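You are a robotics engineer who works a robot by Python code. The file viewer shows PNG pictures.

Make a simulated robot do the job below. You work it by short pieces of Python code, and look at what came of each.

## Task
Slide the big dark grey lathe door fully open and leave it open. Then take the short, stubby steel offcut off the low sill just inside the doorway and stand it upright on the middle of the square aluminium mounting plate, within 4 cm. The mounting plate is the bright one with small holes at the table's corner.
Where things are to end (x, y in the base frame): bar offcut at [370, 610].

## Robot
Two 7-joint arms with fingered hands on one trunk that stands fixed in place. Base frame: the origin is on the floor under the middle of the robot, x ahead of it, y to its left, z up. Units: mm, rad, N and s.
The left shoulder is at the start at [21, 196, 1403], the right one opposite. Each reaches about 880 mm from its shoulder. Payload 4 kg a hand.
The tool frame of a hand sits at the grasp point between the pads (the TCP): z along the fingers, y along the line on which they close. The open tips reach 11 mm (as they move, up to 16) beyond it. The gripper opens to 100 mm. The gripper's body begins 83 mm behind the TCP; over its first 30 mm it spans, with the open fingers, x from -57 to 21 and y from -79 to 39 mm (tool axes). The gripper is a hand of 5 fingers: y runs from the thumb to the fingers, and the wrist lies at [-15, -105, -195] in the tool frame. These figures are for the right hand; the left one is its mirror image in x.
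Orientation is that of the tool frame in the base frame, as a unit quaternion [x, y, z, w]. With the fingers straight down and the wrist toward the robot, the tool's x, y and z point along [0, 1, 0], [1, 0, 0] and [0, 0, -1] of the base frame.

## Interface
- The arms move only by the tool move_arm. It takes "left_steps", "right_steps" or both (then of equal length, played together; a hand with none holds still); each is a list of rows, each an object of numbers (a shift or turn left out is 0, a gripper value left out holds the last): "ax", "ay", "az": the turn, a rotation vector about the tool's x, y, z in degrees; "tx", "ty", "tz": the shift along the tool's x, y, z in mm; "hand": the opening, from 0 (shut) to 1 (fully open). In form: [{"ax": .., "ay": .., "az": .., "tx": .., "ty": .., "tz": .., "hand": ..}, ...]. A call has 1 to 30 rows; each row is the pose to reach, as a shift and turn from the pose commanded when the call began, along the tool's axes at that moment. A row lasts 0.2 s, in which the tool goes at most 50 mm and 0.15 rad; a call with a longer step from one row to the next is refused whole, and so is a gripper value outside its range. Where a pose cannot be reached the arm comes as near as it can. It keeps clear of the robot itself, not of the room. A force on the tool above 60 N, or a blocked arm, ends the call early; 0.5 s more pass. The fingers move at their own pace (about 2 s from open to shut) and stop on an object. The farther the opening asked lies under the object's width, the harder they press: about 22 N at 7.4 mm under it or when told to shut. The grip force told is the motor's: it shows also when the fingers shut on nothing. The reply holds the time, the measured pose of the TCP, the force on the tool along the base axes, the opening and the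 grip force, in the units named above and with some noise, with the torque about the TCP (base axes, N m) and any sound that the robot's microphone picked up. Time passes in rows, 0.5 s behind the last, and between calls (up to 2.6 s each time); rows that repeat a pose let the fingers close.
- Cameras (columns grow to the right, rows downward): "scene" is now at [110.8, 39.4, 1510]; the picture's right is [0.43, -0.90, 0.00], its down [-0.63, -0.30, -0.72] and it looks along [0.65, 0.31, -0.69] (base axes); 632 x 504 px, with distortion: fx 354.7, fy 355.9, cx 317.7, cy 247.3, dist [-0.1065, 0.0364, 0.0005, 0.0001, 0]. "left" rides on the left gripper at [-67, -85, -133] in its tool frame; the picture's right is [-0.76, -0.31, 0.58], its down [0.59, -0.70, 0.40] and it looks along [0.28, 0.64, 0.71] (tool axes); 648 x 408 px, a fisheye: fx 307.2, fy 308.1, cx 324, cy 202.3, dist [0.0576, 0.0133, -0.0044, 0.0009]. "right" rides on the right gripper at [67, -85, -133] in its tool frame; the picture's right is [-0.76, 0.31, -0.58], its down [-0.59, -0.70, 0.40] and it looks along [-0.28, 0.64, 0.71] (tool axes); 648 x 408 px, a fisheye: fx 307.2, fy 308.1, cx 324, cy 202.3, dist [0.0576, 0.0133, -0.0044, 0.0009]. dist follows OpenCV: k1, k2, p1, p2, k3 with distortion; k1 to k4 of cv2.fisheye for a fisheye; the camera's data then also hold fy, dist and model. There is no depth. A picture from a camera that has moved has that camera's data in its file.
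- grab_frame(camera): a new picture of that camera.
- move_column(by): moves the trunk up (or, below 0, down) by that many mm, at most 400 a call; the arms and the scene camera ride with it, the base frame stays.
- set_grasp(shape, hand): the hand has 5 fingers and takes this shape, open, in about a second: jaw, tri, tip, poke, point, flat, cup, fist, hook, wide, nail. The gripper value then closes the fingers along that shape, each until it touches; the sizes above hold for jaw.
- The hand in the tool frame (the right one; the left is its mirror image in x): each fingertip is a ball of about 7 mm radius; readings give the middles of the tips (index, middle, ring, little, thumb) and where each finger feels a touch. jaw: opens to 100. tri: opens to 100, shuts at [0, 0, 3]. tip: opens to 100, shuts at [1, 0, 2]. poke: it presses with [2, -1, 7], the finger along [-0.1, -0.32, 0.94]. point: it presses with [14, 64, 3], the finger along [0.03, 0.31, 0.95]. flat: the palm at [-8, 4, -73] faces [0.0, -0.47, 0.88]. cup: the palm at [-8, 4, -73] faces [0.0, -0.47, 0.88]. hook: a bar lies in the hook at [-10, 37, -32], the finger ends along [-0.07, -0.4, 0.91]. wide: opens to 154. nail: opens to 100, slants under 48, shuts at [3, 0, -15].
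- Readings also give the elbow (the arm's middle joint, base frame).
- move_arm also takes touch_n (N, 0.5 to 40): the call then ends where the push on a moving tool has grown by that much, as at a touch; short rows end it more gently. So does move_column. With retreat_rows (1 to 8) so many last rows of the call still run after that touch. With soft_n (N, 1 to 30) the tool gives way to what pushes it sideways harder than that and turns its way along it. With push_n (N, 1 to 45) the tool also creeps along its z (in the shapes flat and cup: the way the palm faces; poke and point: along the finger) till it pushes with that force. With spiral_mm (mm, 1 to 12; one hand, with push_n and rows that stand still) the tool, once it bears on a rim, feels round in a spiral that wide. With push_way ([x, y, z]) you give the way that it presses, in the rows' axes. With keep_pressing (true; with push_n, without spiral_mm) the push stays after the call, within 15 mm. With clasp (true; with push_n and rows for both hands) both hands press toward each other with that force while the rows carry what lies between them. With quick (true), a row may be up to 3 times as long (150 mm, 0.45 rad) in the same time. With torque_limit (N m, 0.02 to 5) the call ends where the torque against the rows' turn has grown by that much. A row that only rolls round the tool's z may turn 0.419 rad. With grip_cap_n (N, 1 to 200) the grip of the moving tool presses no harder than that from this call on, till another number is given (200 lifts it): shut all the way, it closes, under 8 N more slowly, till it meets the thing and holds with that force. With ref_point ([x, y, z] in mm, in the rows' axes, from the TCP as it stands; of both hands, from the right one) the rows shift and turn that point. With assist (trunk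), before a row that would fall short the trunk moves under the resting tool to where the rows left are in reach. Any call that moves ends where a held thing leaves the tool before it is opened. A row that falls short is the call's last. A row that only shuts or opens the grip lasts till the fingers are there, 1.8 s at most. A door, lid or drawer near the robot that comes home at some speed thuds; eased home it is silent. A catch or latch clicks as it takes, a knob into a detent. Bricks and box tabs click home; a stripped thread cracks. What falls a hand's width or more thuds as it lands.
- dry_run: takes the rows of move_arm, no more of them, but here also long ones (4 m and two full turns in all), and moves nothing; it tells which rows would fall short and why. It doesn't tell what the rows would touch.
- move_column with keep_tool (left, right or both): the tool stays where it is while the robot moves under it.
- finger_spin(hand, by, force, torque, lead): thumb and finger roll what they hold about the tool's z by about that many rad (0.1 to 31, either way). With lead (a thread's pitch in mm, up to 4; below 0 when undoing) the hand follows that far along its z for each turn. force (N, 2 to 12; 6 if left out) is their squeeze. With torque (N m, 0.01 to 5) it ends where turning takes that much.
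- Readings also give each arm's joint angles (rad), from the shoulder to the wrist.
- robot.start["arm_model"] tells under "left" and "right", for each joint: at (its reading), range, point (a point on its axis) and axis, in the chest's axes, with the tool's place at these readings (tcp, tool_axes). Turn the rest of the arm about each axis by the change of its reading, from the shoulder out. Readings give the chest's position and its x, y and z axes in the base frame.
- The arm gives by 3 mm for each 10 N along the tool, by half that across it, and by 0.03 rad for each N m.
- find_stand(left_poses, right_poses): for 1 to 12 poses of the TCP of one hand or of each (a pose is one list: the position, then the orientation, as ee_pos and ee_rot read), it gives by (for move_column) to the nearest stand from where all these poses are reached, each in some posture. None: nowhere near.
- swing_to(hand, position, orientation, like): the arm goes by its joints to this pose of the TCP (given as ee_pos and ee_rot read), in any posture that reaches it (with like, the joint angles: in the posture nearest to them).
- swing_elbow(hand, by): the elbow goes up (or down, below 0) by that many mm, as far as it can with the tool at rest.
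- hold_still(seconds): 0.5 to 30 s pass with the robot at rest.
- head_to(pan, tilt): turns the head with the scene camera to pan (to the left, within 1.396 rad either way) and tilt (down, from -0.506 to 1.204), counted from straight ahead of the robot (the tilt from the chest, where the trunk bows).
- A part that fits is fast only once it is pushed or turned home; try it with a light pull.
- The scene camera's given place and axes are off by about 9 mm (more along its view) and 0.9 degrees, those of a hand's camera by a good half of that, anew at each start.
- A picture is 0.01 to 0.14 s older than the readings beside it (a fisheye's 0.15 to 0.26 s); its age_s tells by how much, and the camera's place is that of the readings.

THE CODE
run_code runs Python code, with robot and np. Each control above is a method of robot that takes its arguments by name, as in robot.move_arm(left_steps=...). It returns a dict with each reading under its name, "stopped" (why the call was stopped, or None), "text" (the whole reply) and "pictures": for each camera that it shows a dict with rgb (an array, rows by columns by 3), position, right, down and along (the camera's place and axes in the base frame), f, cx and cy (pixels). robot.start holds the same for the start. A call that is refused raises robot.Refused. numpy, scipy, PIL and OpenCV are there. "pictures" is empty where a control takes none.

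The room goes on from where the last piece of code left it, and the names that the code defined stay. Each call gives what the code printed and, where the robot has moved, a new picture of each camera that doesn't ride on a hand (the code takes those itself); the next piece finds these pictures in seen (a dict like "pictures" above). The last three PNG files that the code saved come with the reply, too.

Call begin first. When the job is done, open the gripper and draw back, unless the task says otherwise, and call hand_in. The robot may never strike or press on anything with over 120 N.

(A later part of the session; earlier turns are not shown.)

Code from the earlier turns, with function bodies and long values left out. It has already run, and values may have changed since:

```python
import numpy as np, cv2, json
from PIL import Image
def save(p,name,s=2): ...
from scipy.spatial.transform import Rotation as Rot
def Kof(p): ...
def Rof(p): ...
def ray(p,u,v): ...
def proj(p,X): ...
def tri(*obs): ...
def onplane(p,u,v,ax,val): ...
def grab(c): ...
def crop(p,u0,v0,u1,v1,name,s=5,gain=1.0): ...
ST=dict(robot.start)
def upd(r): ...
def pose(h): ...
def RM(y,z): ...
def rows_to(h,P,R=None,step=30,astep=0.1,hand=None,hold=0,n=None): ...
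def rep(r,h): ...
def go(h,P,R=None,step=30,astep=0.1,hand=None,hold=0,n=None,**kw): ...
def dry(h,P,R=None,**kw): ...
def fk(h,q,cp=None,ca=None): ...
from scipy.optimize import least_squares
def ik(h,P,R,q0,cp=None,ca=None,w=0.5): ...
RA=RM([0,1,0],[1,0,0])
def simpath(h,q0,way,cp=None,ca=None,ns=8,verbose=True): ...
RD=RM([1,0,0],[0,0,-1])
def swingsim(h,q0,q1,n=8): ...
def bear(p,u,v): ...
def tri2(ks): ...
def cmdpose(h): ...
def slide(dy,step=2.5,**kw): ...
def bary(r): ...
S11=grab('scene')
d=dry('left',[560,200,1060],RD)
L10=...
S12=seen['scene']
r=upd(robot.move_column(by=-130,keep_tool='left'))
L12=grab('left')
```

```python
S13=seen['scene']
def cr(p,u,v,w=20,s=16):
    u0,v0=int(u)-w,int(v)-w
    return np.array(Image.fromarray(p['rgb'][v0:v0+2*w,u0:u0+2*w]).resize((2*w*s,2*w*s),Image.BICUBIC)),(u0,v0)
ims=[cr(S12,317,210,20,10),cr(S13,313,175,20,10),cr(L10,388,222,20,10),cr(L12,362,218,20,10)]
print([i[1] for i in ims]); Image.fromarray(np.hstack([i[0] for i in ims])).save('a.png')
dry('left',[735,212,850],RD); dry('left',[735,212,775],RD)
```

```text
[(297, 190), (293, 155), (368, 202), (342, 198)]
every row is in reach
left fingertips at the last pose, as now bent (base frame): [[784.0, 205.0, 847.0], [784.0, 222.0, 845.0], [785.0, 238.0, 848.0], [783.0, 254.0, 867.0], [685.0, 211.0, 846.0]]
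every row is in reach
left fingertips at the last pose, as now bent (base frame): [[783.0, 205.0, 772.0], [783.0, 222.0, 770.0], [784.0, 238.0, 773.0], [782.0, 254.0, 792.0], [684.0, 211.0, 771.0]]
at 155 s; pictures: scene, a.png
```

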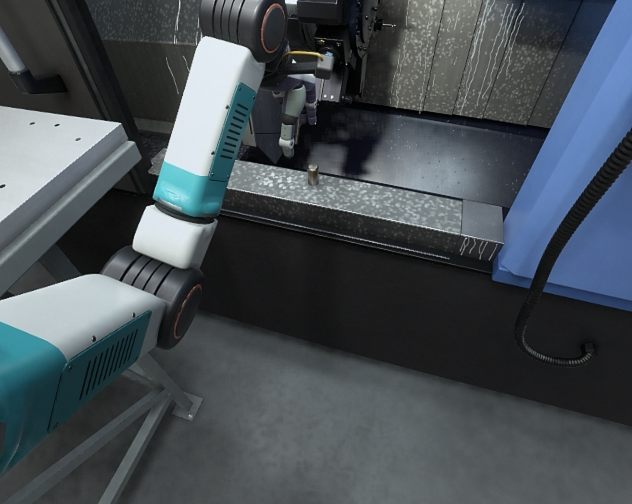

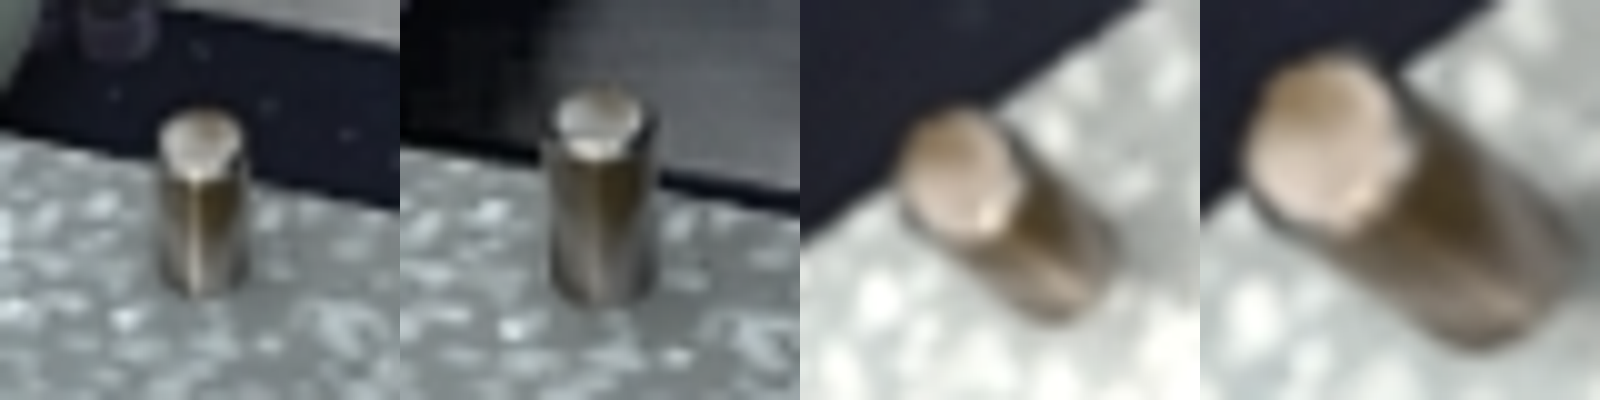

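```python
T=[(S11,318.8,240),(S12,316.7,203.8),(S13,312.3,166.7),(L10,383.5,218.7),(L12,354.3,211.7)]
B=[(S11,318.8,249),(S12,317,215.7),(S13,312.8,181.7),(L10,393,228),(L12,369.3,225)]
print('top',tri(*T),tri(*T[:3]),tri(*T[3:])); print('base',tri(*B),tri(*B[:3]),tri(*B[3:]))
r=upd(robot.set_grasp(shape='tri',hand='left')); print(r['left_fingertips'])
r=go('left',[725,212,865],RD,step=15,hand=0.7,hold=2); print(r['left_fingertips'])
L13=grab('left'); save(L13,'a.png')
```

```text
top (array([741.2, 218.7, 773.3]), [7.0, 2.5, 4.5, 2.4, 5.1]) (array([775.5, 231.3, 743.4]), [2.3, 0.2, 2.2]) (array([754. , 220.7, 751.1]), [0.4, 0.4])
base (array([738.7, 218.4, 736.5]), [8.2, 1.4, 4.6, 2.2, 3.9]) (array([783.1, 233.2, 694.4]), [2.0, 0.6, 2.1]) (array([749.3, 221.2, 715. ]), [0.7, 0.7])
[[-8.3, 54.9, -0.1], [9.3, 56.3, 4.5], [24.1, -14.6, -34.4], [34.5, -13.8, -41.2], [0.0, -57.3, 2.8]]
stopped: None | t 157.6
   {'ee_pos': [724.5, 211.9, 864.4], 'ee_rot': [0.706, 0.708, 0.0, 0.0], 'ft_force': [0.5, -0.9, -0.6], 'mean force': [0.17, -0.02, -0.21], 'ft_torque': [0.0, -0.01, 0.03], 'gripper_width': 66.5, 'finger_force': 0.0, 'joint angles': [0.988, 0.216, -0.227, 1.253, 0.262, -1.445, 0.148], 'elbow': [329.2, 259.8, 930.3], "joints allow a turn about the tool's z of": [1.047, -1.396]}
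   {'trunk travel left (down, up)': [-320.0, 426.0], 'chest position': [31.2, -1.3, 1123.4]}
[[-8.8, 42.2, 2.5], [8.8, 41.6, 4.4], [23.9, -16.8, -41.1], [33.6, -15.8, -48.7], [0.1, -42.2, 2.9]]
at 158 s; pictures: scene, a.png
```

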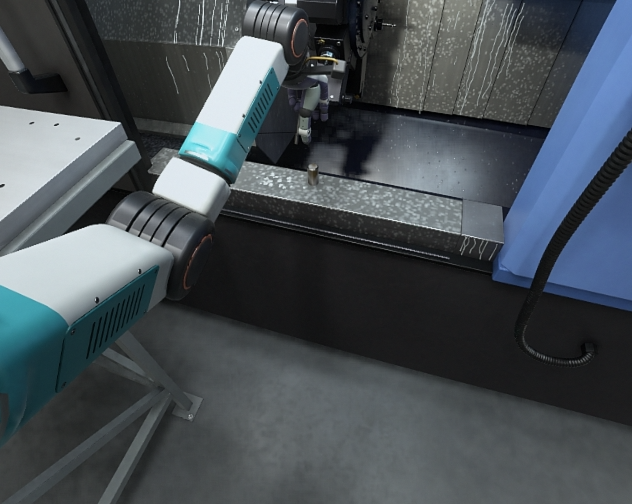

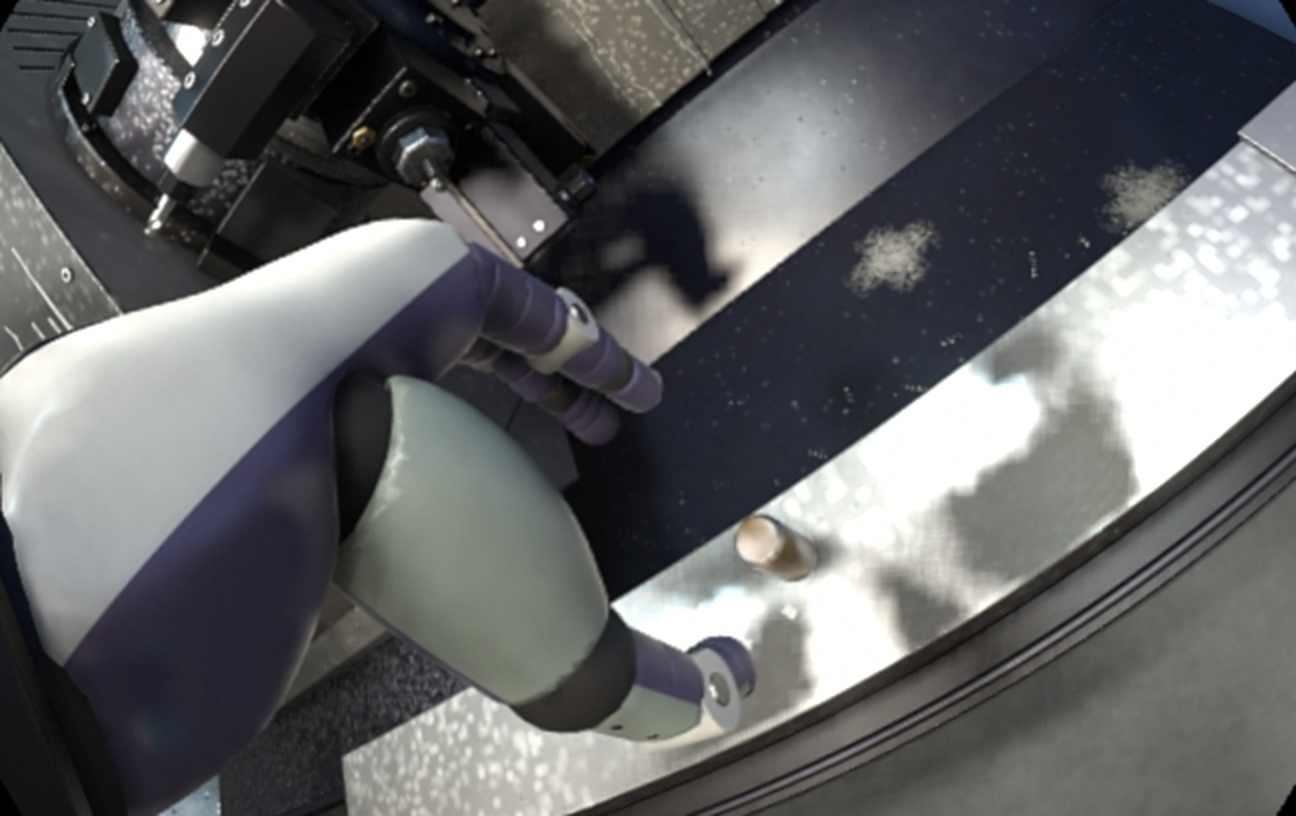

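```python
V=[(L13,pose('left'),ST['left_fingertips'])]
for P,yaw in (([745,170,835],0),([700,240,835],0),([745,220,835],-35),([740,215,835],35)):
    Rr=Rot.from_euler('z',yaw,degrees=True)*RD
    d=robot.dry_run(left_steps=rows_to('left',P,Rr,step=20))
    if 'every row' not in d['text']: print(P,yaw,d['text']); continue
    r=go('left',P,Rr,step=20,hold=2)
    if r['left_elbow'][1]>350: print('elbow!'); break
    V.append((grab('left'),pose('left'),r['left_fingertips']))
ims=[]
for p_,_,_ in V:
    u,v=proj(p_,[743,219,762])[0]; im,o=cr(p_,u,v,32,6); ims.append(im); print(o)
while len(ims)<6: ims.append(ims[0]*0)
Image.fromarray(np.vstack([np.hstack(ims[:3]),np.hstack(ims[3:6])])).save('a.png')
```

```text
stopped: None | t 158.7
   {'ee_pos': [745.2, 168.3, 833.9], 'ee_rot': [0.709, 0.706, -0.001, 0.0], 'ft_force': [-0.1, 0.8, 0.5], 'mean force': [0.48, 0.14, -0.09], 'ft_torque': [0.0, 0.01, 0.0], 'gripper_width': 66.5, 'finger_force': 0.0, 'joint angles': [1.031, 0.166, -0.335, 1.094, 0.255, -1.319, 0.216], 'elbow': [342.3, 245.9, 938.6], "joints allow a turn about the tool's z of": [0.873, -1.222]}
   {'trunk travel left (down, up)': [-320.0, 426.0], 'chest position': [31.3, -1.2, 1123.5]}
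stopped: None | t 160.2
   {'ee_pos': [699.0, 241.7, 837.5], 'ee_rot': [0.709, 0.706, 0.0, 0.0], 'ft_force': [-0.1, 0.2, 0.1], 'mean force': [-0.39, 0.19, 0.3], 'ft_torque': [-0.03, 0.01, 0.01], 'gripper_width': 66.5, 'finger_force': 0.0, 'joint angles': [0.894, 0.342, -0.283, 1.351, 0.377, -1.408, 0.183], 'elbow': [303.6, 303.3, 912.6], "joints allow a turn about the tool's z of": [1.222, -1.745]}
   {'trunk travel left (down, up)': [-320.0, 426.0], 'chest position': [31.4, -1.4, 1123.8]}
stopped: None | t 162.1
   {'ee_pos': [746.8, 219.6, 833.7], 'ee_rot': [0.885, 0.465, -0.002, -0.001], 'ft_force': [0.0, -0.3, -0.5], 'mean force': [0.26, -0.1, -0.47], 'ft_torque': [-0.01, 0.03, -0.03], 'gripper_width': 66.5, 'finger_force': 0.0, 'joint angles': [1.154, 0.29, -0.311, 0.815, 0.782, -1.274, -0.595], 'elbow': [352.8, 282.9, 983.6], "joints allow a turn about the tool's z of": [0.349, -1.745]}
   {'trunk travel left (down, up)': [-320.0, 426.0], 'chest position': [31.2, -1.2, 1123.8]}
stopped: None | t 165.2
   {'ee_pos': [739.7, 215.6, 836.3], 'ee_rot': [0.462, 0.887, 0.001, 0.003], 'ft_force': [-0.4, 0.4, 0.1], 'mean force': [-0.12, 0.07, -0.18], 'ft_torque': [-0.02, -0.03, 0.0], 'gripper_width': 66.5, 'finger_force': 0.0, 'joint angles': [1.049, 0.143, -0.363, 1.07, -0.079, -1.491, 0.801], 'elbow': [344.9, 233.7, 944.0], "joints allow a turn about the tool's z of": [1.571, -0.698]}
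   {'trunk travel left (down, up)': [-320.0, 426.0], 'chest position': [31.3, -1.1, 1123.8]}
(348, 246)
(298, 287)
(350, 194)
(352, 253)
(346, 250)
at 165 s; pictures: scene, a.png
```

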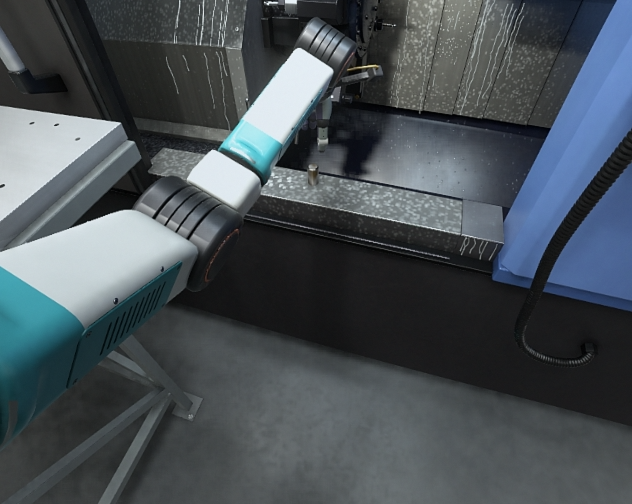

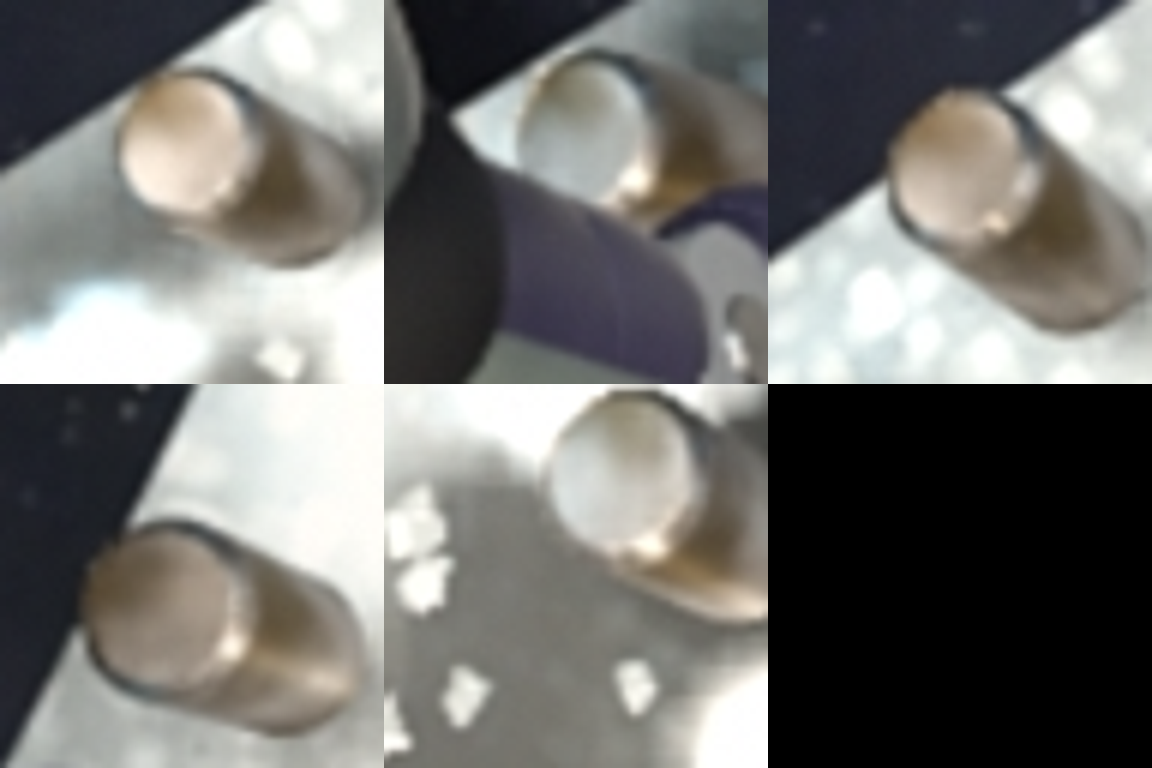

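```python
uv=[(377.5,269.0),(330.2,308.3),(380.7,220.7),(377.7,289.5),(384.5,263.5)]
OB=[(V[i][0],)+uv[i] for i in range(5)]+[T[3],T[4]]
print(tri(*OB),tri(*OB[:5]))
def adj(p,c):
    q=dict(p); Rc=Rof(p); q['position']=np.array(p['position'])+Rc@c[:3]; Rn=Rc@Rot.from_rotvec(c[3:]/1000).as_matrix()
    q['right'],q['down'],q['along']=Rn.T; return q
def f(x):
    res=[(proj(adj(p_,x[3:]),x[:3])[0]-[u,v])/1.0 for p_,u,v in OB]
    return np.r_[np.concatenate(res),x[3:6]/3.5,x[6:]/6]
s=least_squares(f,np.r_[743,219,772,np.zeros(6)]); print(s.x,s.fun[:14]); print(np.sqrt(np.diag(np.linalg.inv(s.jac.T@s.jac))))
CL=s.x[3:]
p_,(P0,R0_),ft=V[0]
im=cv2.resize(p_['rgb'][150:390,250:430],None,fx=5,fy=5,interpolation=cv2.INTER_CUBIC)
for pp,col in((p_,(255,0,0)),(adj(p_,CL),(0,255,0))):
    for i in (0,1,4):
        X=P0+R0_.apply(ft[i]); u,v=proj(pp,X)[0]; rr=7*307/np.linalg.norm(X-pp['position'])
        cv2.circle(im,(int((u+.5-250)*5),int((v+.5-150)*5)),int(rr*5),col,1)
Image.fromarray(im).save('a.png')
```

```text
(array([759.9, 223.7, 743.5]), [1.4, 2.2, 1.6, 3.5, 2.6, 1.6, 1.1]) (array([760.1, 224.2, 743.3]), [1.4, 1.8, 2.1, 3.6, 2.3])
[758.69 228.51 750.35  -4.82   2.56   2.4    0.62  -5.09  -1.81] [ 0.6   1.6   0.84 -0.35 -0.9   0.35 -0.46 -0.65  0.03 -0.1   0.03 -0.56 -0.57 -0.34]
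[1.   1.05 4.45 2.4  1.9  2.74 4.24 3.97 5.32]
at 165 s; pictures: a.png
```

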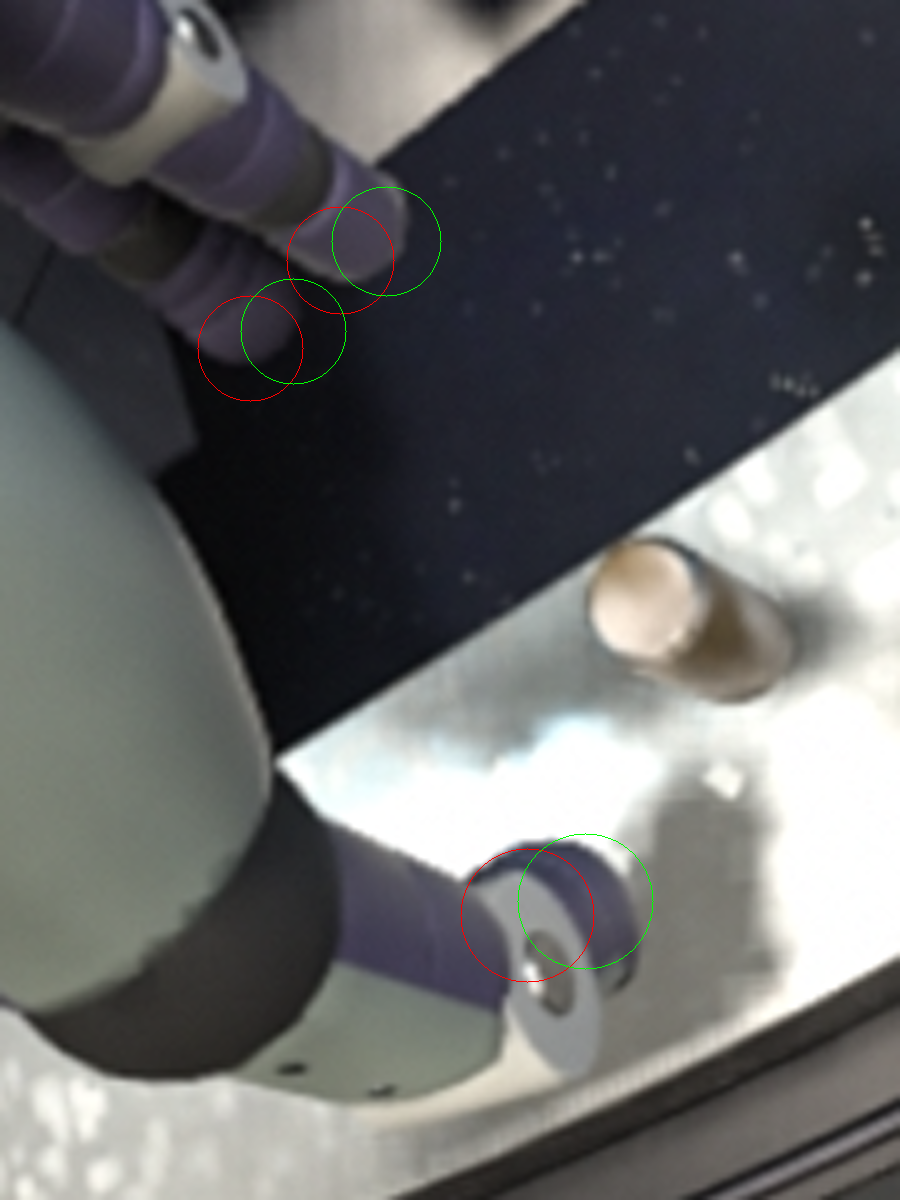

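```python
FT=[(P0+R0_.apply(ft[i]),np.array(w)/5+[249.5,149.5]) for i,w in((0,(352,228)),(1,(250,312)),(4,(565,915)))]
OBb=[(V[0][0],348+297/6-.5,246+203/6-.5),(V[2][0],350+(1080-768)/6-.5,194+265/6-.5),(V[3][0],352+292/6-.5,253+(660-384)/6-.5),B[3],B[4]]
def f(x):
    c=x[4:]
    res=[(proj(adj(p_,c),x[:3])[0]-[u,v])/1.0 for p_,u,v in OB]
    res+=[(proj(adj(p_,c),[x[0],x[1],x[3]])[0]-[u,v])/2.0 for p_,u,v in OBb]
    res+=[(proj(adj(V[0][0],c),X)[0]-w)/3 for X,w in FT]
    return np.r_[np.concatenate(res),c[:3]/3.5,c[3:]/6]
s=least_squares(f,np.r_[758,226,750,712,np.zeros(6)]); print(s.x,s.fun); CL=s.x[4:]; OC=s.x[:4].copy()
dry('left',[OC[0],OC[1],730],RD)
r=go('left',[OC[0],OC[1],800],RD,step=15,hold=2,touch_n=5)
L14=grab('left'); save(L14,'a.png'); print(proj(adj(L14,CL),OC[:3]))
```

```text
[758.92 228.19 744.74 698.33  -1.92   4.12   6.24   0.01  -3.17  -0.93] [ 0.56  1.63  0.95 -0.3  -0.96  0.46 -0.69 -0.63  0.24  0.17 -0.28 -0.65 -0.76 -0.27  0.25  0.58 -0.59  0.11 -0.52 -0.46  0.54 -0.52  0.86 -0.16
  0.54 -0.04  1.07  0.47 -0.43 -0.88 -0.55  1.18  1.78  0.   -0.53 -0.15]
every row is in reach
left fingertips at the last pose, as now bent (base frame): [[801.0, 219.0, 726.0], [801.0, 237.0, 725.0], [742.0, 252.0, 770.0], [743.0, 261.0, 778.0], [716.0, 228.0, 726.0]]
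stopped: None | t 167.5
   {'ee_pos': [757.4, 228.6, 798.5], 'ee_rot': [0.708, 0.706, 0.0, -0.003], 'ft_force': [0.8, 0.9, -0.2], 'mean force': [-0.14, -0.56, 0.0], 'ft_torque': [0.03, -0.02, 0.03], 'gripper_width': 66.5, 'finger_force': 0.1, 'joint angles': [1.051, 0.25, -0.36, 0.935, 0.358, -1.169, 0.136], 'elbow': [341.1, 268.3, 945.4], "joints allow a turn about the tool's z of": [0.698, -1.047]}
   {'trunk travel left (down, up)': [-320.0, 426.0], 'chest position': [31.4, -1.2, 1123.4]}
[[373.73 276.48]]
at 168 s; pictures: scene, a.png
```

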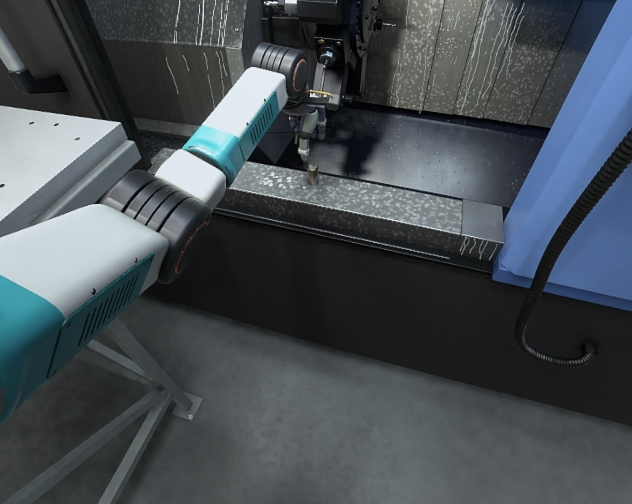

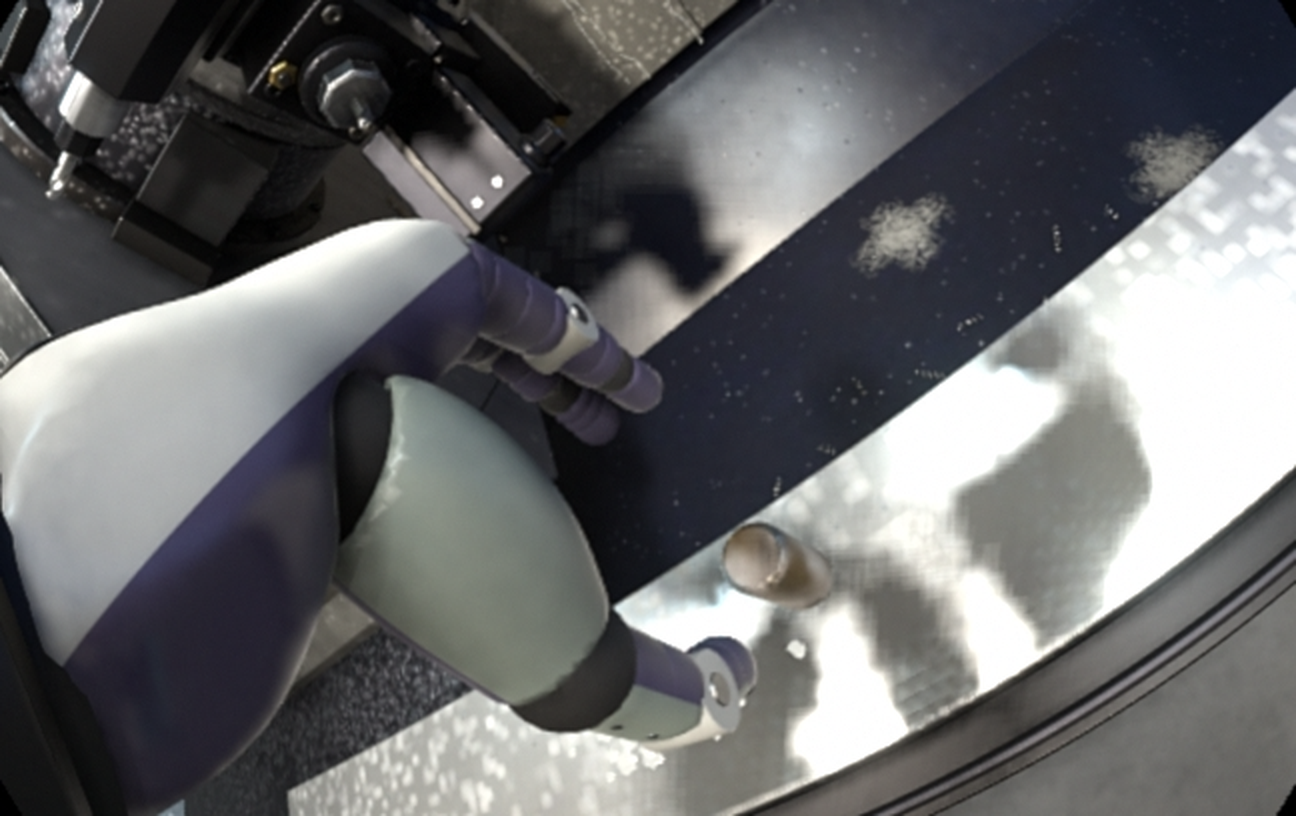

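```python
r=go('left',[OC[0],OC[1],762],RD,step=8,hold=2,touch_n=3)
L15=grab('left'); print(proj(adj(L15,CL),OC[:3]))
def over(p_,name,box=(250,150,430,390)):
    im=cv2.resize(p_['rgb'][box[1]:box[3],box[0]:box[2]],None,fx=4,fy=4,interpolation=cv2.INTER_CUBIC)
    th=np.linspace(0,2*np.pi,40)
    for z in OC[2:4]:
        w=proj(adj(p_,CL),np.c_[OC[0]+11*np.cos(th),OC[1]+11*np.sin(th),z+0*th])
        cv2.polylines(im,[((w+.5-box[:2])*4).astype(np.int32)],True,(0,255,0),1)
    Image.fromarray(im).save(name)
over(L15,'a.png')
```

```text
stopped: None | t 169.5
   {'ee_pos': [760.1, 227.1, 762.2], 'ee_rot': [0.708, 0.706, -0.002, -0.001], 'ft_force': [-0.5, -1.1, -0.2], 'mean force': [0.03, 0.64, 0.58], 'ft_torque': [0.0, 0.01, -0.02], 'gripper_width': 66.5, 'finger_force': 0.1, 'joint angles': [1.035, 0.23, -0.356, 0.843, 0.358, -1.068, 0.115], 'elbow': [337.1, 264.4, 942.3], "joints allow a turn about the tool's z of": [0.524, -1.047]}
   {'trunk travel left (down, up)': [-320.0, 426.0], 'chest position': [31.4, -1.2, 1123.4]}
[[347.39 265.09]]
at 170 s; pictures: scene, a.png
```

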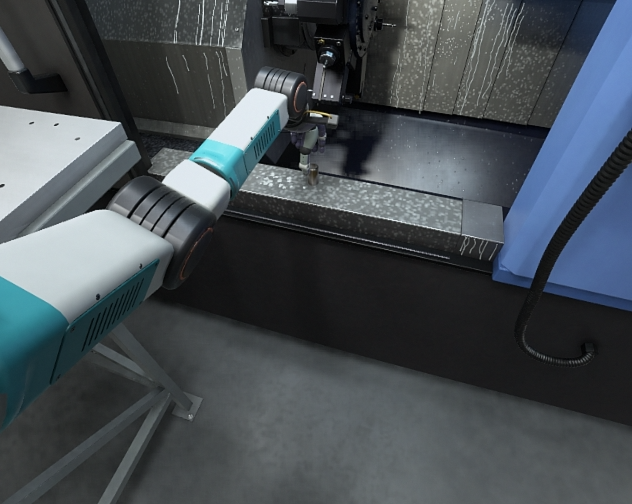

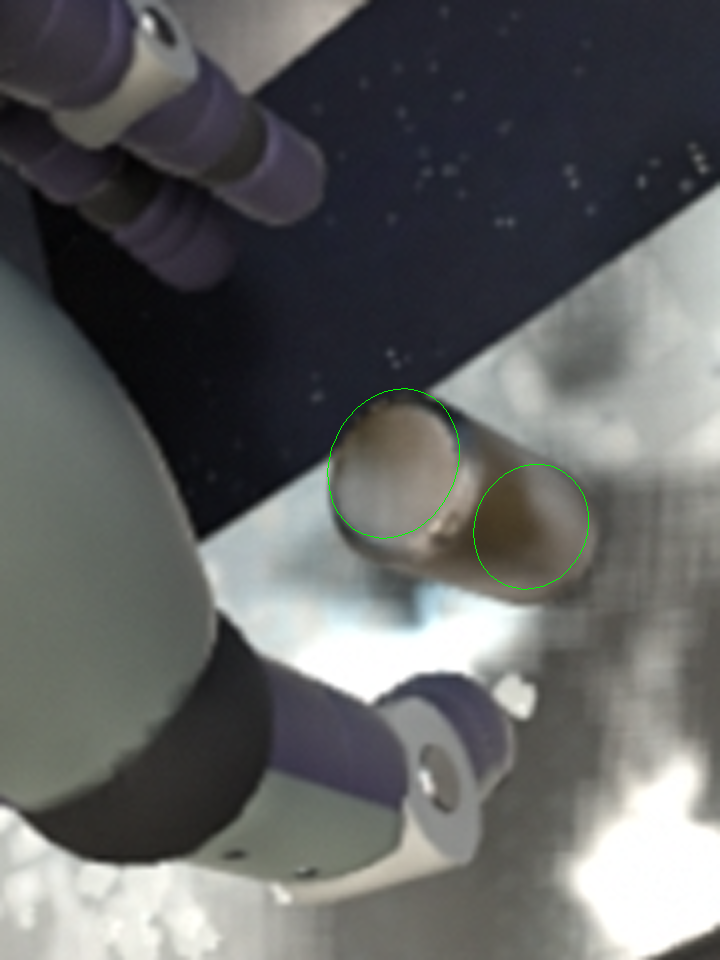

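```python
r=go('left',[758,228.3,730],RD,step=6,hold=2,touch_n=3)
if not r['stopped']:
    r=upd(robot.move_arm(left_steps=[dict(hand=0.42)]*2)); rep(r,'left'); print(r['left_fingertips'])
L16=grab('left'); over(L16,'a.png')
```

```text
stopped: None | t 171.4
   {'ee_pos': [758.5, 228.1, 729.8], 'ee_rot': [0.707, 0.707, 0.001, 0.002], 'ft_force': [0.2, 0.8, 1.3], 'mean force': [-0.24, -0.04, 0.17], 'ft_torque': [0.01, 0.01, 0.0], 'gripper_width': 66.5, 'finger_force': 0.1, 'joint angles': [1.012, 0.216, -0.36, 0.778, 0.349, -0.977, 0.105], 'elbow': [331.9, 259.6, 933.2], "joints allow a turn about the tool's z of": [0.524, -0.873]}
   {'trunk travel left (down, up)': [-320.0, 426.0], 'chest position': [31.3, -1.3, 1123.4]}
stopped: None | t 173.2
   {'ee_pos': [758.5, 228.4, 729.7], 'ee_rot': [0.707, 0.707, 0.001, 0.002], 'ft_force': [0.5, -0.6, 0.1], 'mean force': [0.11, 0.14, -0.19], 'ft_torque': [0.04, -0.03, 0.04], 'gripper_width': 41.9, 'finger_force': 0.1, 'joint angles': [1.011, 0.216, -0.36, 0.778, 0.349, -0.977, 0.105], 'elbow': [331.9, 259.6, 933.2], "joints allow a turn about the tool's z of": [0.524, -0.873]}
   {'trunk travel left (down, up)': [-320.0, 426.0], 'chest position': [31.4, -1.3, 1123.4]}
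[[-8.1, 28.3, 4.2], [9.5, 27.9, 3.2], [24.1, -16.7, -39.5], [33.4, -15.6, -48.6], [0.0, -28.6, 3.1]]
at 173 s; pictures: scene, a.png
```

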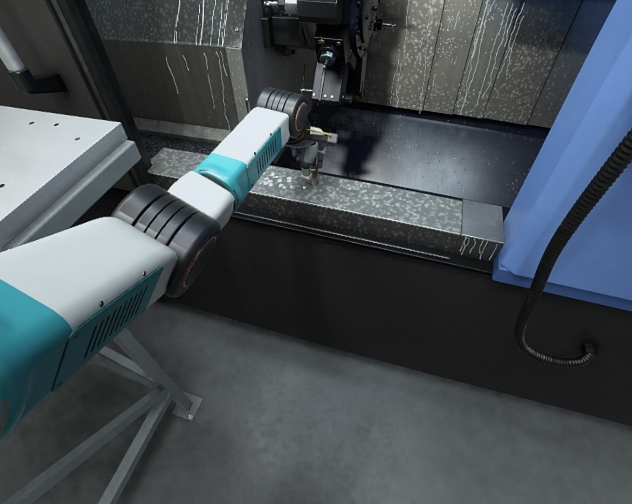

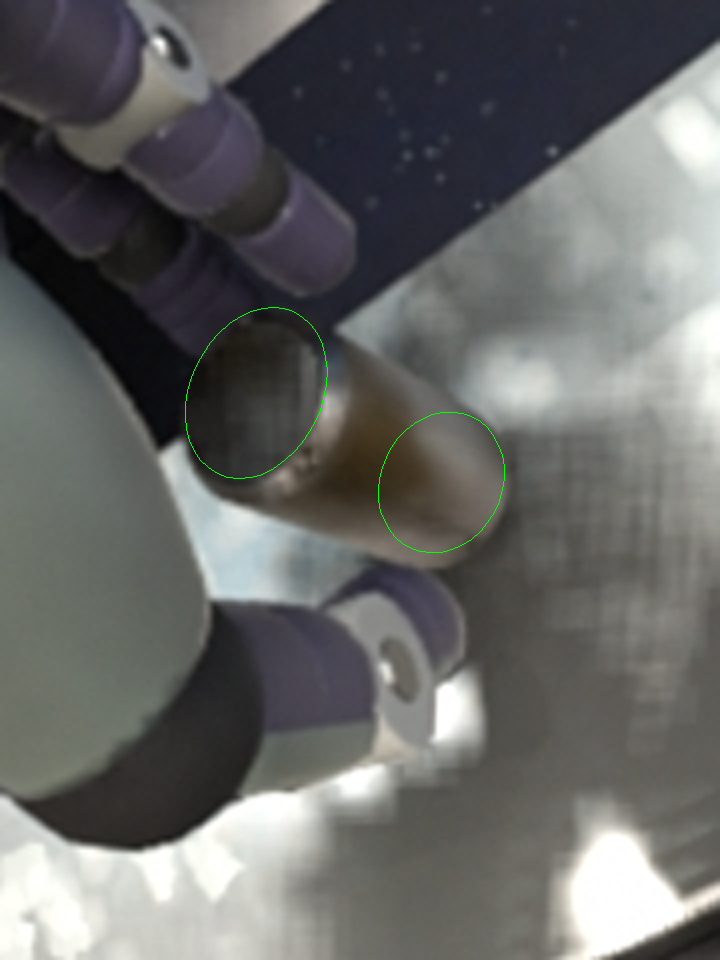

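```python
r=upd(robot.move_arm(left_steps=[dict(hand=0.0)]*3,grip_cap_n=6)); rep(r,'left'); print(r['left_fingertips'])
L17=grab('left'); over(L17,'a.png')
```

```text
stopped: None | t 175.1
   {'ee_pos': [758.3, 228.3, 729.8], 'ee_rot': [0.707, 0.707, 0.001, 0.002], 'ft_force': [0.0, 0.3, 0.1], 'mean force': [0.13, 0.16, 0.17], 'ft_torque': [-0.01, 0.01, 0.03], 'gripper_width': 19.5, 'finger_force': 3.7, 'touch': [[-7.1, 10.7, 4.5], [5.2, 9.8, 2.9], None, None, [-0.4, -13.0, 2.9]], 'joint angles': [1.011, 0.216, -0.36, 0.78, 0.349, -0.977, 0.105], 'elbow': [331.9, 259.6, 933.2], "joints allow a turn about the tool's z of": [0.524, -0.873]}
   {'trunk travel left (down, up)': [-320.0, 426.0], 'chest position': [31.3, -1.3, 1123.4]}
[[-9.6, 16.1, 4.4], [9.7, 16.1, 2.3], [23.2, -17.2, -43.7], [32.8, -16.1, -52.1], [-0.1, -19.2, 2.8]]
at 175 s; pictures: scene, a.png
```

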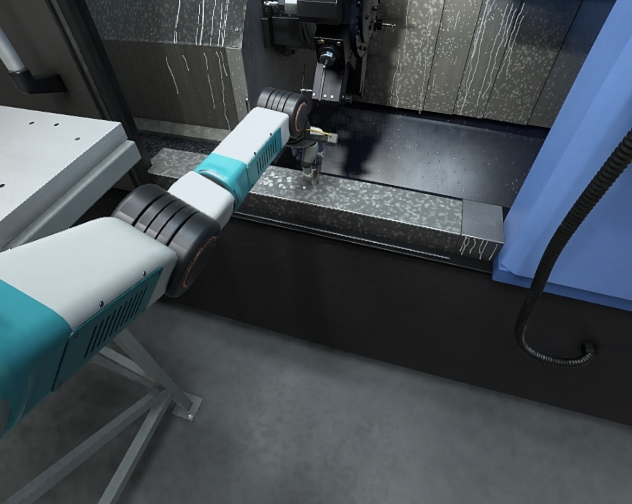

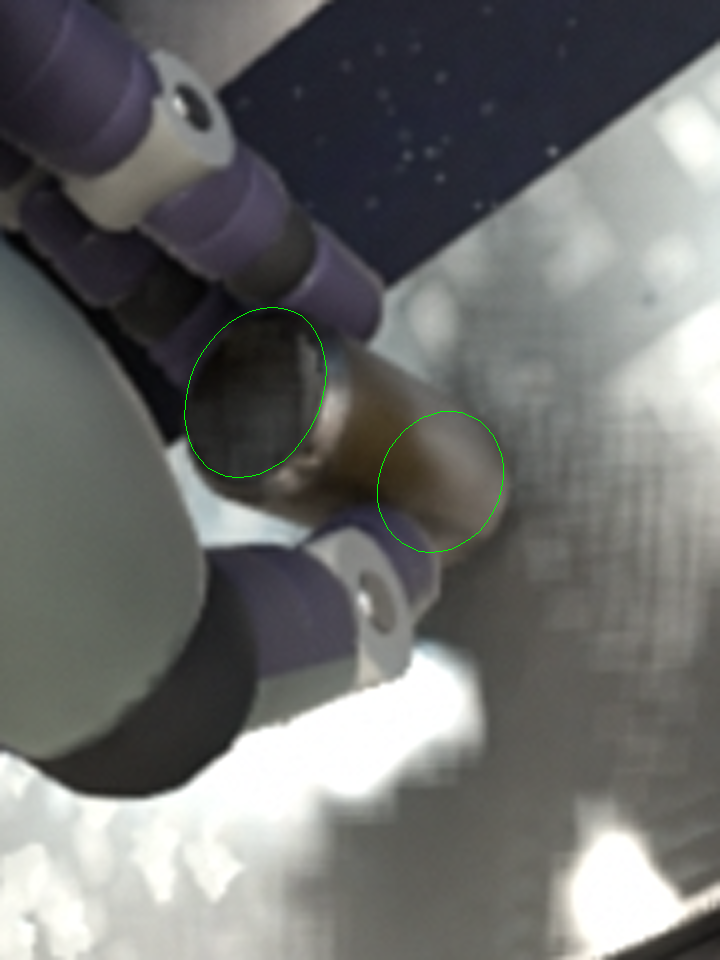

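```python
r=upd(robot.move_arm(left_steps=[dict(hand=0.0)]*4,grip_cap_n=14)); rep(r,'left')
r=upd(robot.move_arm(left_steps=[dict(tz=-4.0*i) for i in range(1,7)]+[dict(tz=-24.0)]*4)); rep(r,'left')
L18=grab('left'); over(L18,'a.png')
```

```text
stopped: None | t 176.1
   {'ee_pos': [758.4, 228.4, 729.7], 'ee_rot': [0.707, 0.707, 0.001, 0.002], 'ft_force': [0.1, -0.7, 0.3], 'mean force': [0.09, 0.14, 0.19], 'ft_torque': [0.02, 0.02, -0.05], 'gripper_width': 16.7, 'finger_force': 9.9, 'touch': [[-6.8, 10.8, 4.2], [7.3, 8.9, 3.0], None, None, [-0.6, -13.5, 3.4]], 'joint angles': [1.011, 0.216, -0.36, 0.78, 0.349, -0.977, 0.105], 'elbow': [331.9, 259.6, 933.2], "joints allow a turn about the tool's z of": [0.524, -0.873]}
   {'trunk travel left (down, up)': [-320.0, 426.0], 'chest position': [31.3, -1.3, 1123.4]}
stopped: None | t 178.2
   {'ee_pos': [758.4, 228.1, 754.1], 'ee_rot': [0.707, 0.707, 0.001, 0.001], 'ft_force': [0.2, -0.7, -1.8], 'mean force': [0.02, -0.07, -1.97], 'ft_torque': [0.01, 0.03, 0.01], 'gripper_width': 16.7, 'finger_force': 13.8, 'touch': [[-6.4, 10.9, 4.4], [7.7, 8.5, 3.5], None, None, [-1.6, -12.9, 3.2]], 'joint angles': [1.014, 0.23, -0.354, 0.853, 0.349, -1.049, 0.119], 'elbow': [332.9, 262.7, 938.5], "joints allow a turn about the tool's z of": [0.524, -1.047]}
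   {'trunk travel left (down, up)': [-320.0, 426.0], 'chest position': [31.5, -1.2, 1123.3]}
at 178 s; pictures: scene, a.png
```

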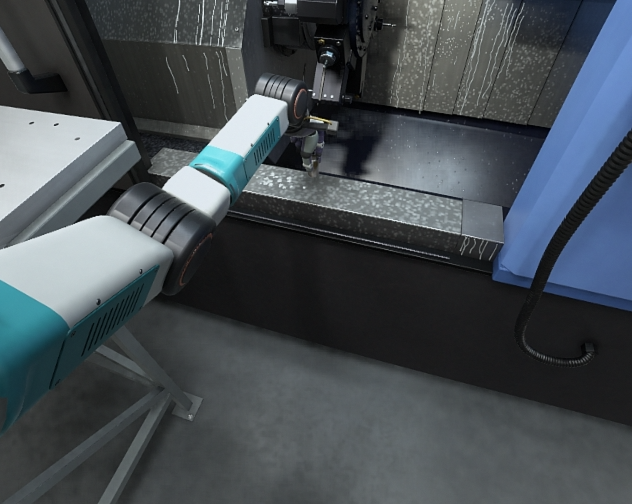

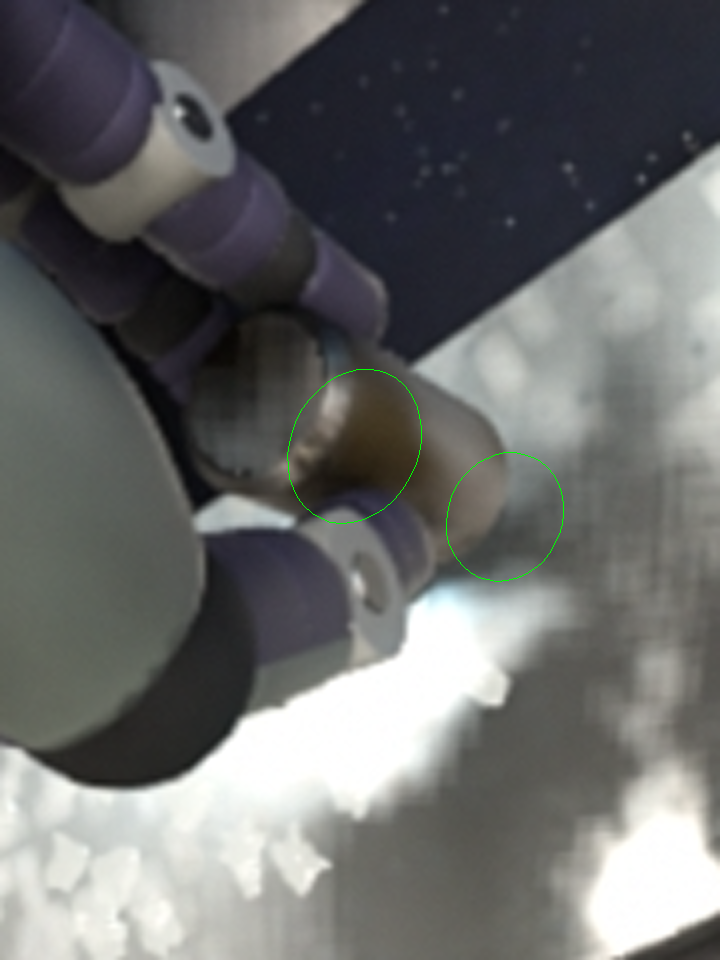

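```python
r=go('left',[745,220,840],RD,step=12)
r=go('left',[600,200,870],RD,step=15)
if r.get('left_touch') and r['left_gripper_width']>12:
    r=upd(robot.move_column(by=280)); rep(r,'left'); print(r['right_ee_pos'],r['right_elbow'])
L19=grab('left'); save(L19,'a.png')
```

```text
stopped: None | t 180.4
   {'ee_pos': [743.0, 219.9, 840.5], 'ee_rot': [0.707, 0.707, 0.001, 0.001], 'ft_force': [0.1, 1.2, -2.3], 'ft_torque': [-0.03, 0.01, 0.0], 'gripper_width': 16.7, 'finger_force': 14.1, 'touch': [[-7.7, 11.4, 4.0], [5.8, 8.7, 2.9], None, None, [-1.3, -12.9, 2.9]], 'joint angles': [1.031, 0.269, -0.339, 1.112, 0.351, -1.311, 0.176], 'elbow': [338.9, 276.9, 943.9], "joints allow a turn about the tool's z of": [0.873, -1.222]}
   {'trunk travel left (down, up)': [-320.0, 426.0], 'chest position': [31.5, -1.2, 1123.3]}
stopped: None | t 182.9
   {'ee_pos': [599.7, 200.9, 870.3], 'ee_rot': [0.707, 0.708, -0.001, 0.0], 'ft_force': [-0.3, 0.1, -2.9], 'ft_torque': [0.0, 0.01, 0.03], 'gripper_width': 16.7, 'finger_force': 13.9, 'touch': [[-7.5, 11.0, 4.1], [6.3, 9.2, 3.1], None, None, [-0.6, -11.6, 2.7]], 'joint angles': [0.721, 0.4, -0.295, 1.847, 0.375, -1.684, 0.377], 'elbow': [262.2, 322.4, 877.2], "joints allow a turn about the tool's z of": [3.316, -1.745]}
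   {'trunk travel left (down, up)': [-320.0, 426.0], 'chest position': [31.5, -1.2, 1123.6]}
stopped: None | t 186.8
   {'ee_pos': [601.5, 200.5, 1149.0], 'ee_rot': [0.707, 0.707, -0.002, -0.001], 'ft_force': [0.1, 0.5, -1.9], 'ft_torque': [0.02, -0.05, 0.03], 'gripper_width': 17.3, 'finger_force': 14.4, 'touch': [[-6.7, 10.8, 3.7], [6.2, 9.2, 2.5], None, None, [-0.8, -12.9, 2.6]], 'joint angles': [0.682, 0.356, -0.295, 1.714, 0.353, -1.639, 0.328], 'elbow': [246.7, 306.9, 1166.5]}
   {'trunk travel left (down, up)': [-600.0, 146.0], 'chest position': [2.3, -1.1, 1402.9]}
[268.8, -422.9, 949.5] [61.1, -521.8, 1298.9]
at 187 s; pictures: scene, a.png
```

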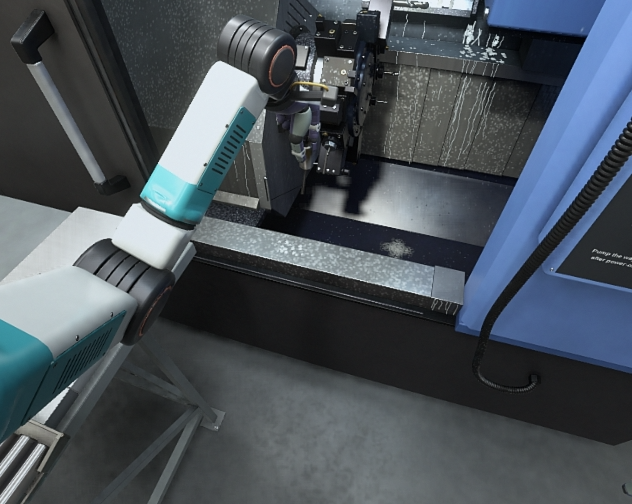

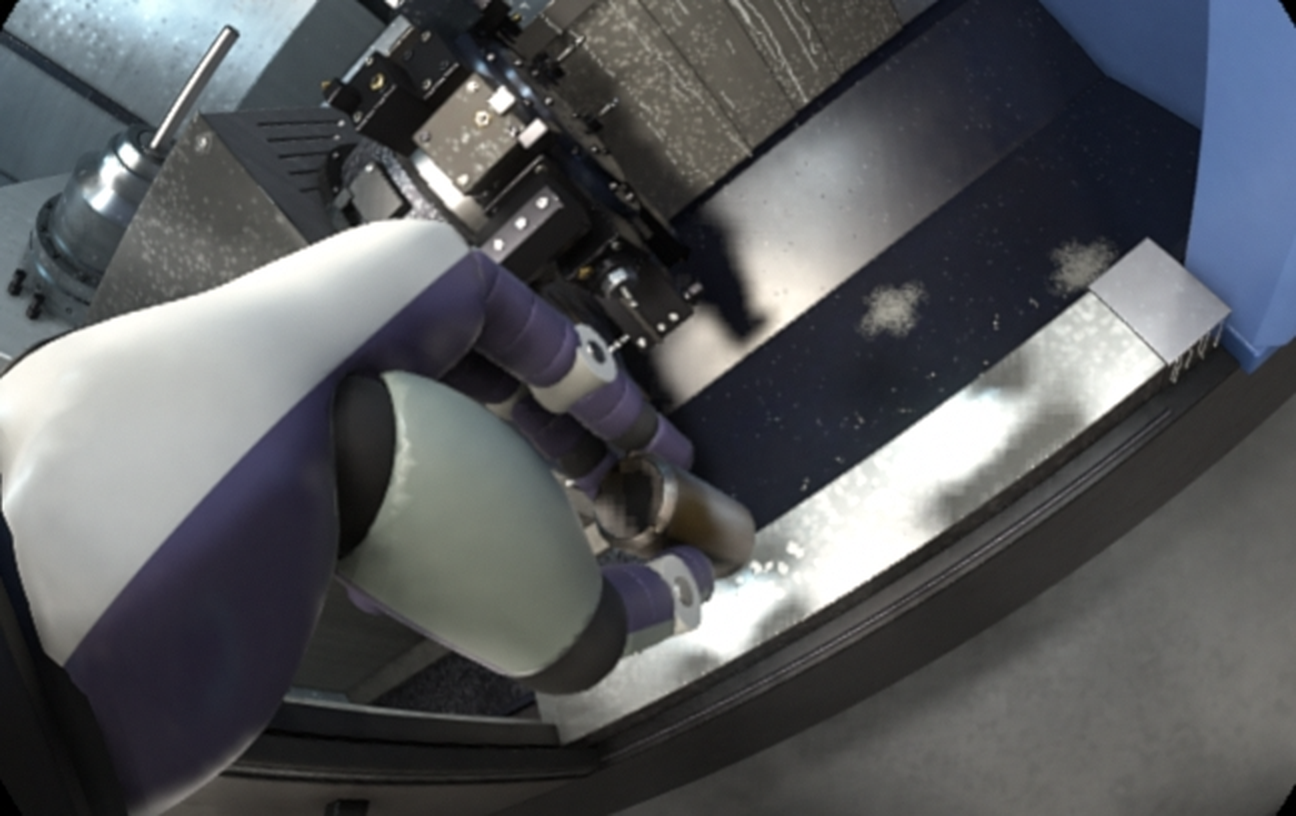

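```python
upd(robot.head_to(pan=0.95,tilt=0.7))
for yaw in (0,25,45):
    Rr=Rot.from_euler('z',yaw,degrees=True)*RD
    print(yaw); dry('left',[372,609,1090],Rr,step=20)
    simpath('left',ST['left_joint angles'],[([486,405,1120],Rot.from_euler('z',yaw/2,degrees=True)*RD),([372,609,1090],Rr),([372,609,995],Rr)])
```

```text
0
every row is in reach
left fingertips at the last pose, as now bent (base frame): [[386.0, 599.0, 1086.0], [384.0, 617.0, 1087.0], [351.0, 631.0, 1144.0], [353.0, 640.0, 1151.0], [353.0, 608.0, 1086.0]]
[ 486.  405. 1120.] err 0.0 q [ 0.22  0.69  0.21  1.9   0.71 -1.53  0.05] elb [ 106.  417. 1154.] wr [ 381.  420. 1315.]
[ 372.  609. 1090.] err 0.0 q [-0.1   0.79  0.74  1.58  1.02 -1.43 -0.49] elb [  21.  454. 1176.] wr [ 267.  624. 1285.]
[372. 609. 995.] err 0.0 q [-0.1   0.69  0.67  1.43  0.98 -1.25 -0.64] elb [  20.  428. 1149.] wr [ 267.  624. 1190.]
25
every row is in reach
left fingertips at the last pose, as now bent (base frame): [[388.0, 606.0, 1086.0], [379.0, 622.0, 1087.0], [343.0, 621.0, 1144.0], [341.0, 630.0, 1151.0], [354.0, 600.0, 1086.0]]
[ 486.  405. 1120.] err 0.0 q [ 0.23  0.65  0.18  1.95  0.53 -1.58  0.26] elb [ 110.  407. 1146.] wr [ 380.  397. 1315.]
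[ 372.  609. 1090.] err 0.0 q [-0.11  0.72  0.72  1.74  0.7  -1.41 -0.01] elb [  16.  436. 1157.] wr [ 270.  578. 1285.]
[372. 609. 995.] err 0.0 q [-0.13  0.61  0.66  1.6   0.64 -1.19 -0.09] elb [   9.  406. 1131.] wr [ 270.  578. 1190.]
45
every row is in reach
left fingertips at the last pose, as now bent (base frame): [[388.0, 612.0, 1086.0], [373.0, 624.0, 1087.0], [341.0, 611.0, 1144.0], [336.0, 618.0, 1151.0], [358.0, 595.0, 1086.0]]
[ 486.  405. 1120.] err 0.0 q [ 0.25  0.62  0.15  1.98  0.4  -1.64  0.42] elb [ 117.  397. 1141.] wr [ 383.  379. 1315.]
[ 372.  609. 1090.] err 0.0 q [-0.07  0.68  0.66  1.81  0.42 -1.5   0.36] elb [  28.  424. 1146.] wr [ 287.  545. 1285.]
[372. 609. 995.] err 0.0 q [-0.11  0.57  0.6   1.67  0.35 -1.25  0.33] elb [  15.  394. 1122.] wr [ 287.  545. 1190.]
at 188 s; pictures: scene
```

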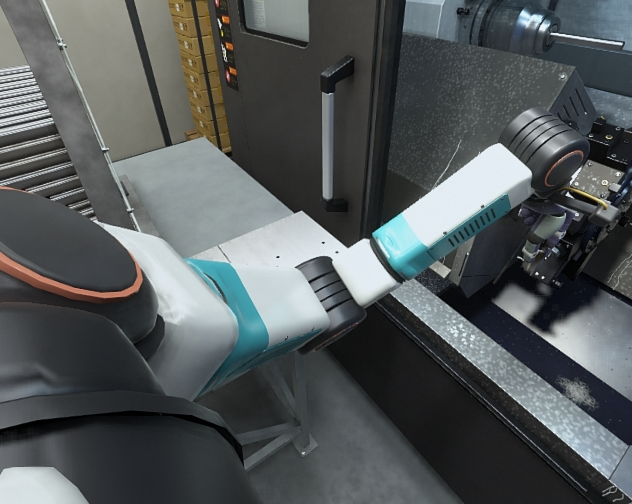

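```python
RP=Rot.from_euler('z',15,degrees=True)*RD
r=go('left',[486,405,1120],Rot.from_euler('z',8,degrees=True)*RD,step=18)
L20=grab('left')
r=go('left',[373,608,1070],RP,step=18,hold=2)
L21=grab('left'); save(L20,'a.png'); save(L21,'b.png')
```

```text
stopped: None | t 191.5
   {'ee_pos': [484.3, 403.3, 1119.3], 'ee_rot': [0.656, 0.755, 0.0, -0.001], 'ft_force': [0.6, -0.2, -2.7], 'ft_torque': [-0.02, -0.02, 0.04], 'gripper_width': 16.3, 'finger_force': 14.2, 'touch': [[-6.4, 11.6, 3.9], [6.1, 9.0, 3.8], None, None, [-1.9, -11.6, 2.7]], 'joint angles': [0.213, 0.675, 0.183, 1.953, 0.602, -1.557, 0.215], 'elbow': [106.7, 415.4, 1148.7], "joints allow a turn about the tool's z of": [3.316, -1.047]}
   {'trunk travel left (down, up)': [-600.0, 146.0], 'chest position': [2.3, -1.0, 1403.0]}
stopped: None | t 194.9
   {'ee_pos': [372.5, 606.7, 1070.1], 'ee_rot': [0.607, 0.795, 0.001, 0.003], 'ft_force': [0.3, -0.2, -0.9], 'mean force': [-0.53, 0.05, -1.77], 'ft_torque': [-0.01, 0.0, 0.02], 'gripper_width': 16.1, 'finger_force': 13.6, 'touch': [[-7.0, 11.2, 4.5], [6.2, 9.2, 3.0], None, None, [-0.5, -12.3, 2.9]], 'joint angles': [-0.159, 0.747, 0.712, 1.67, 0.852, -1.328, -0.182], 'elbow': [6.5, 445.2, 1164.2], "joints allow a turn about the tool's z of": [2.618, -3.665]}
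   {'trunk travel left (down, up)': [-600.0, 146.0], 'chest position': [2.1, -0.9, 1403.0]}
at 195 s; pictures: scene, a.png, b.png
```

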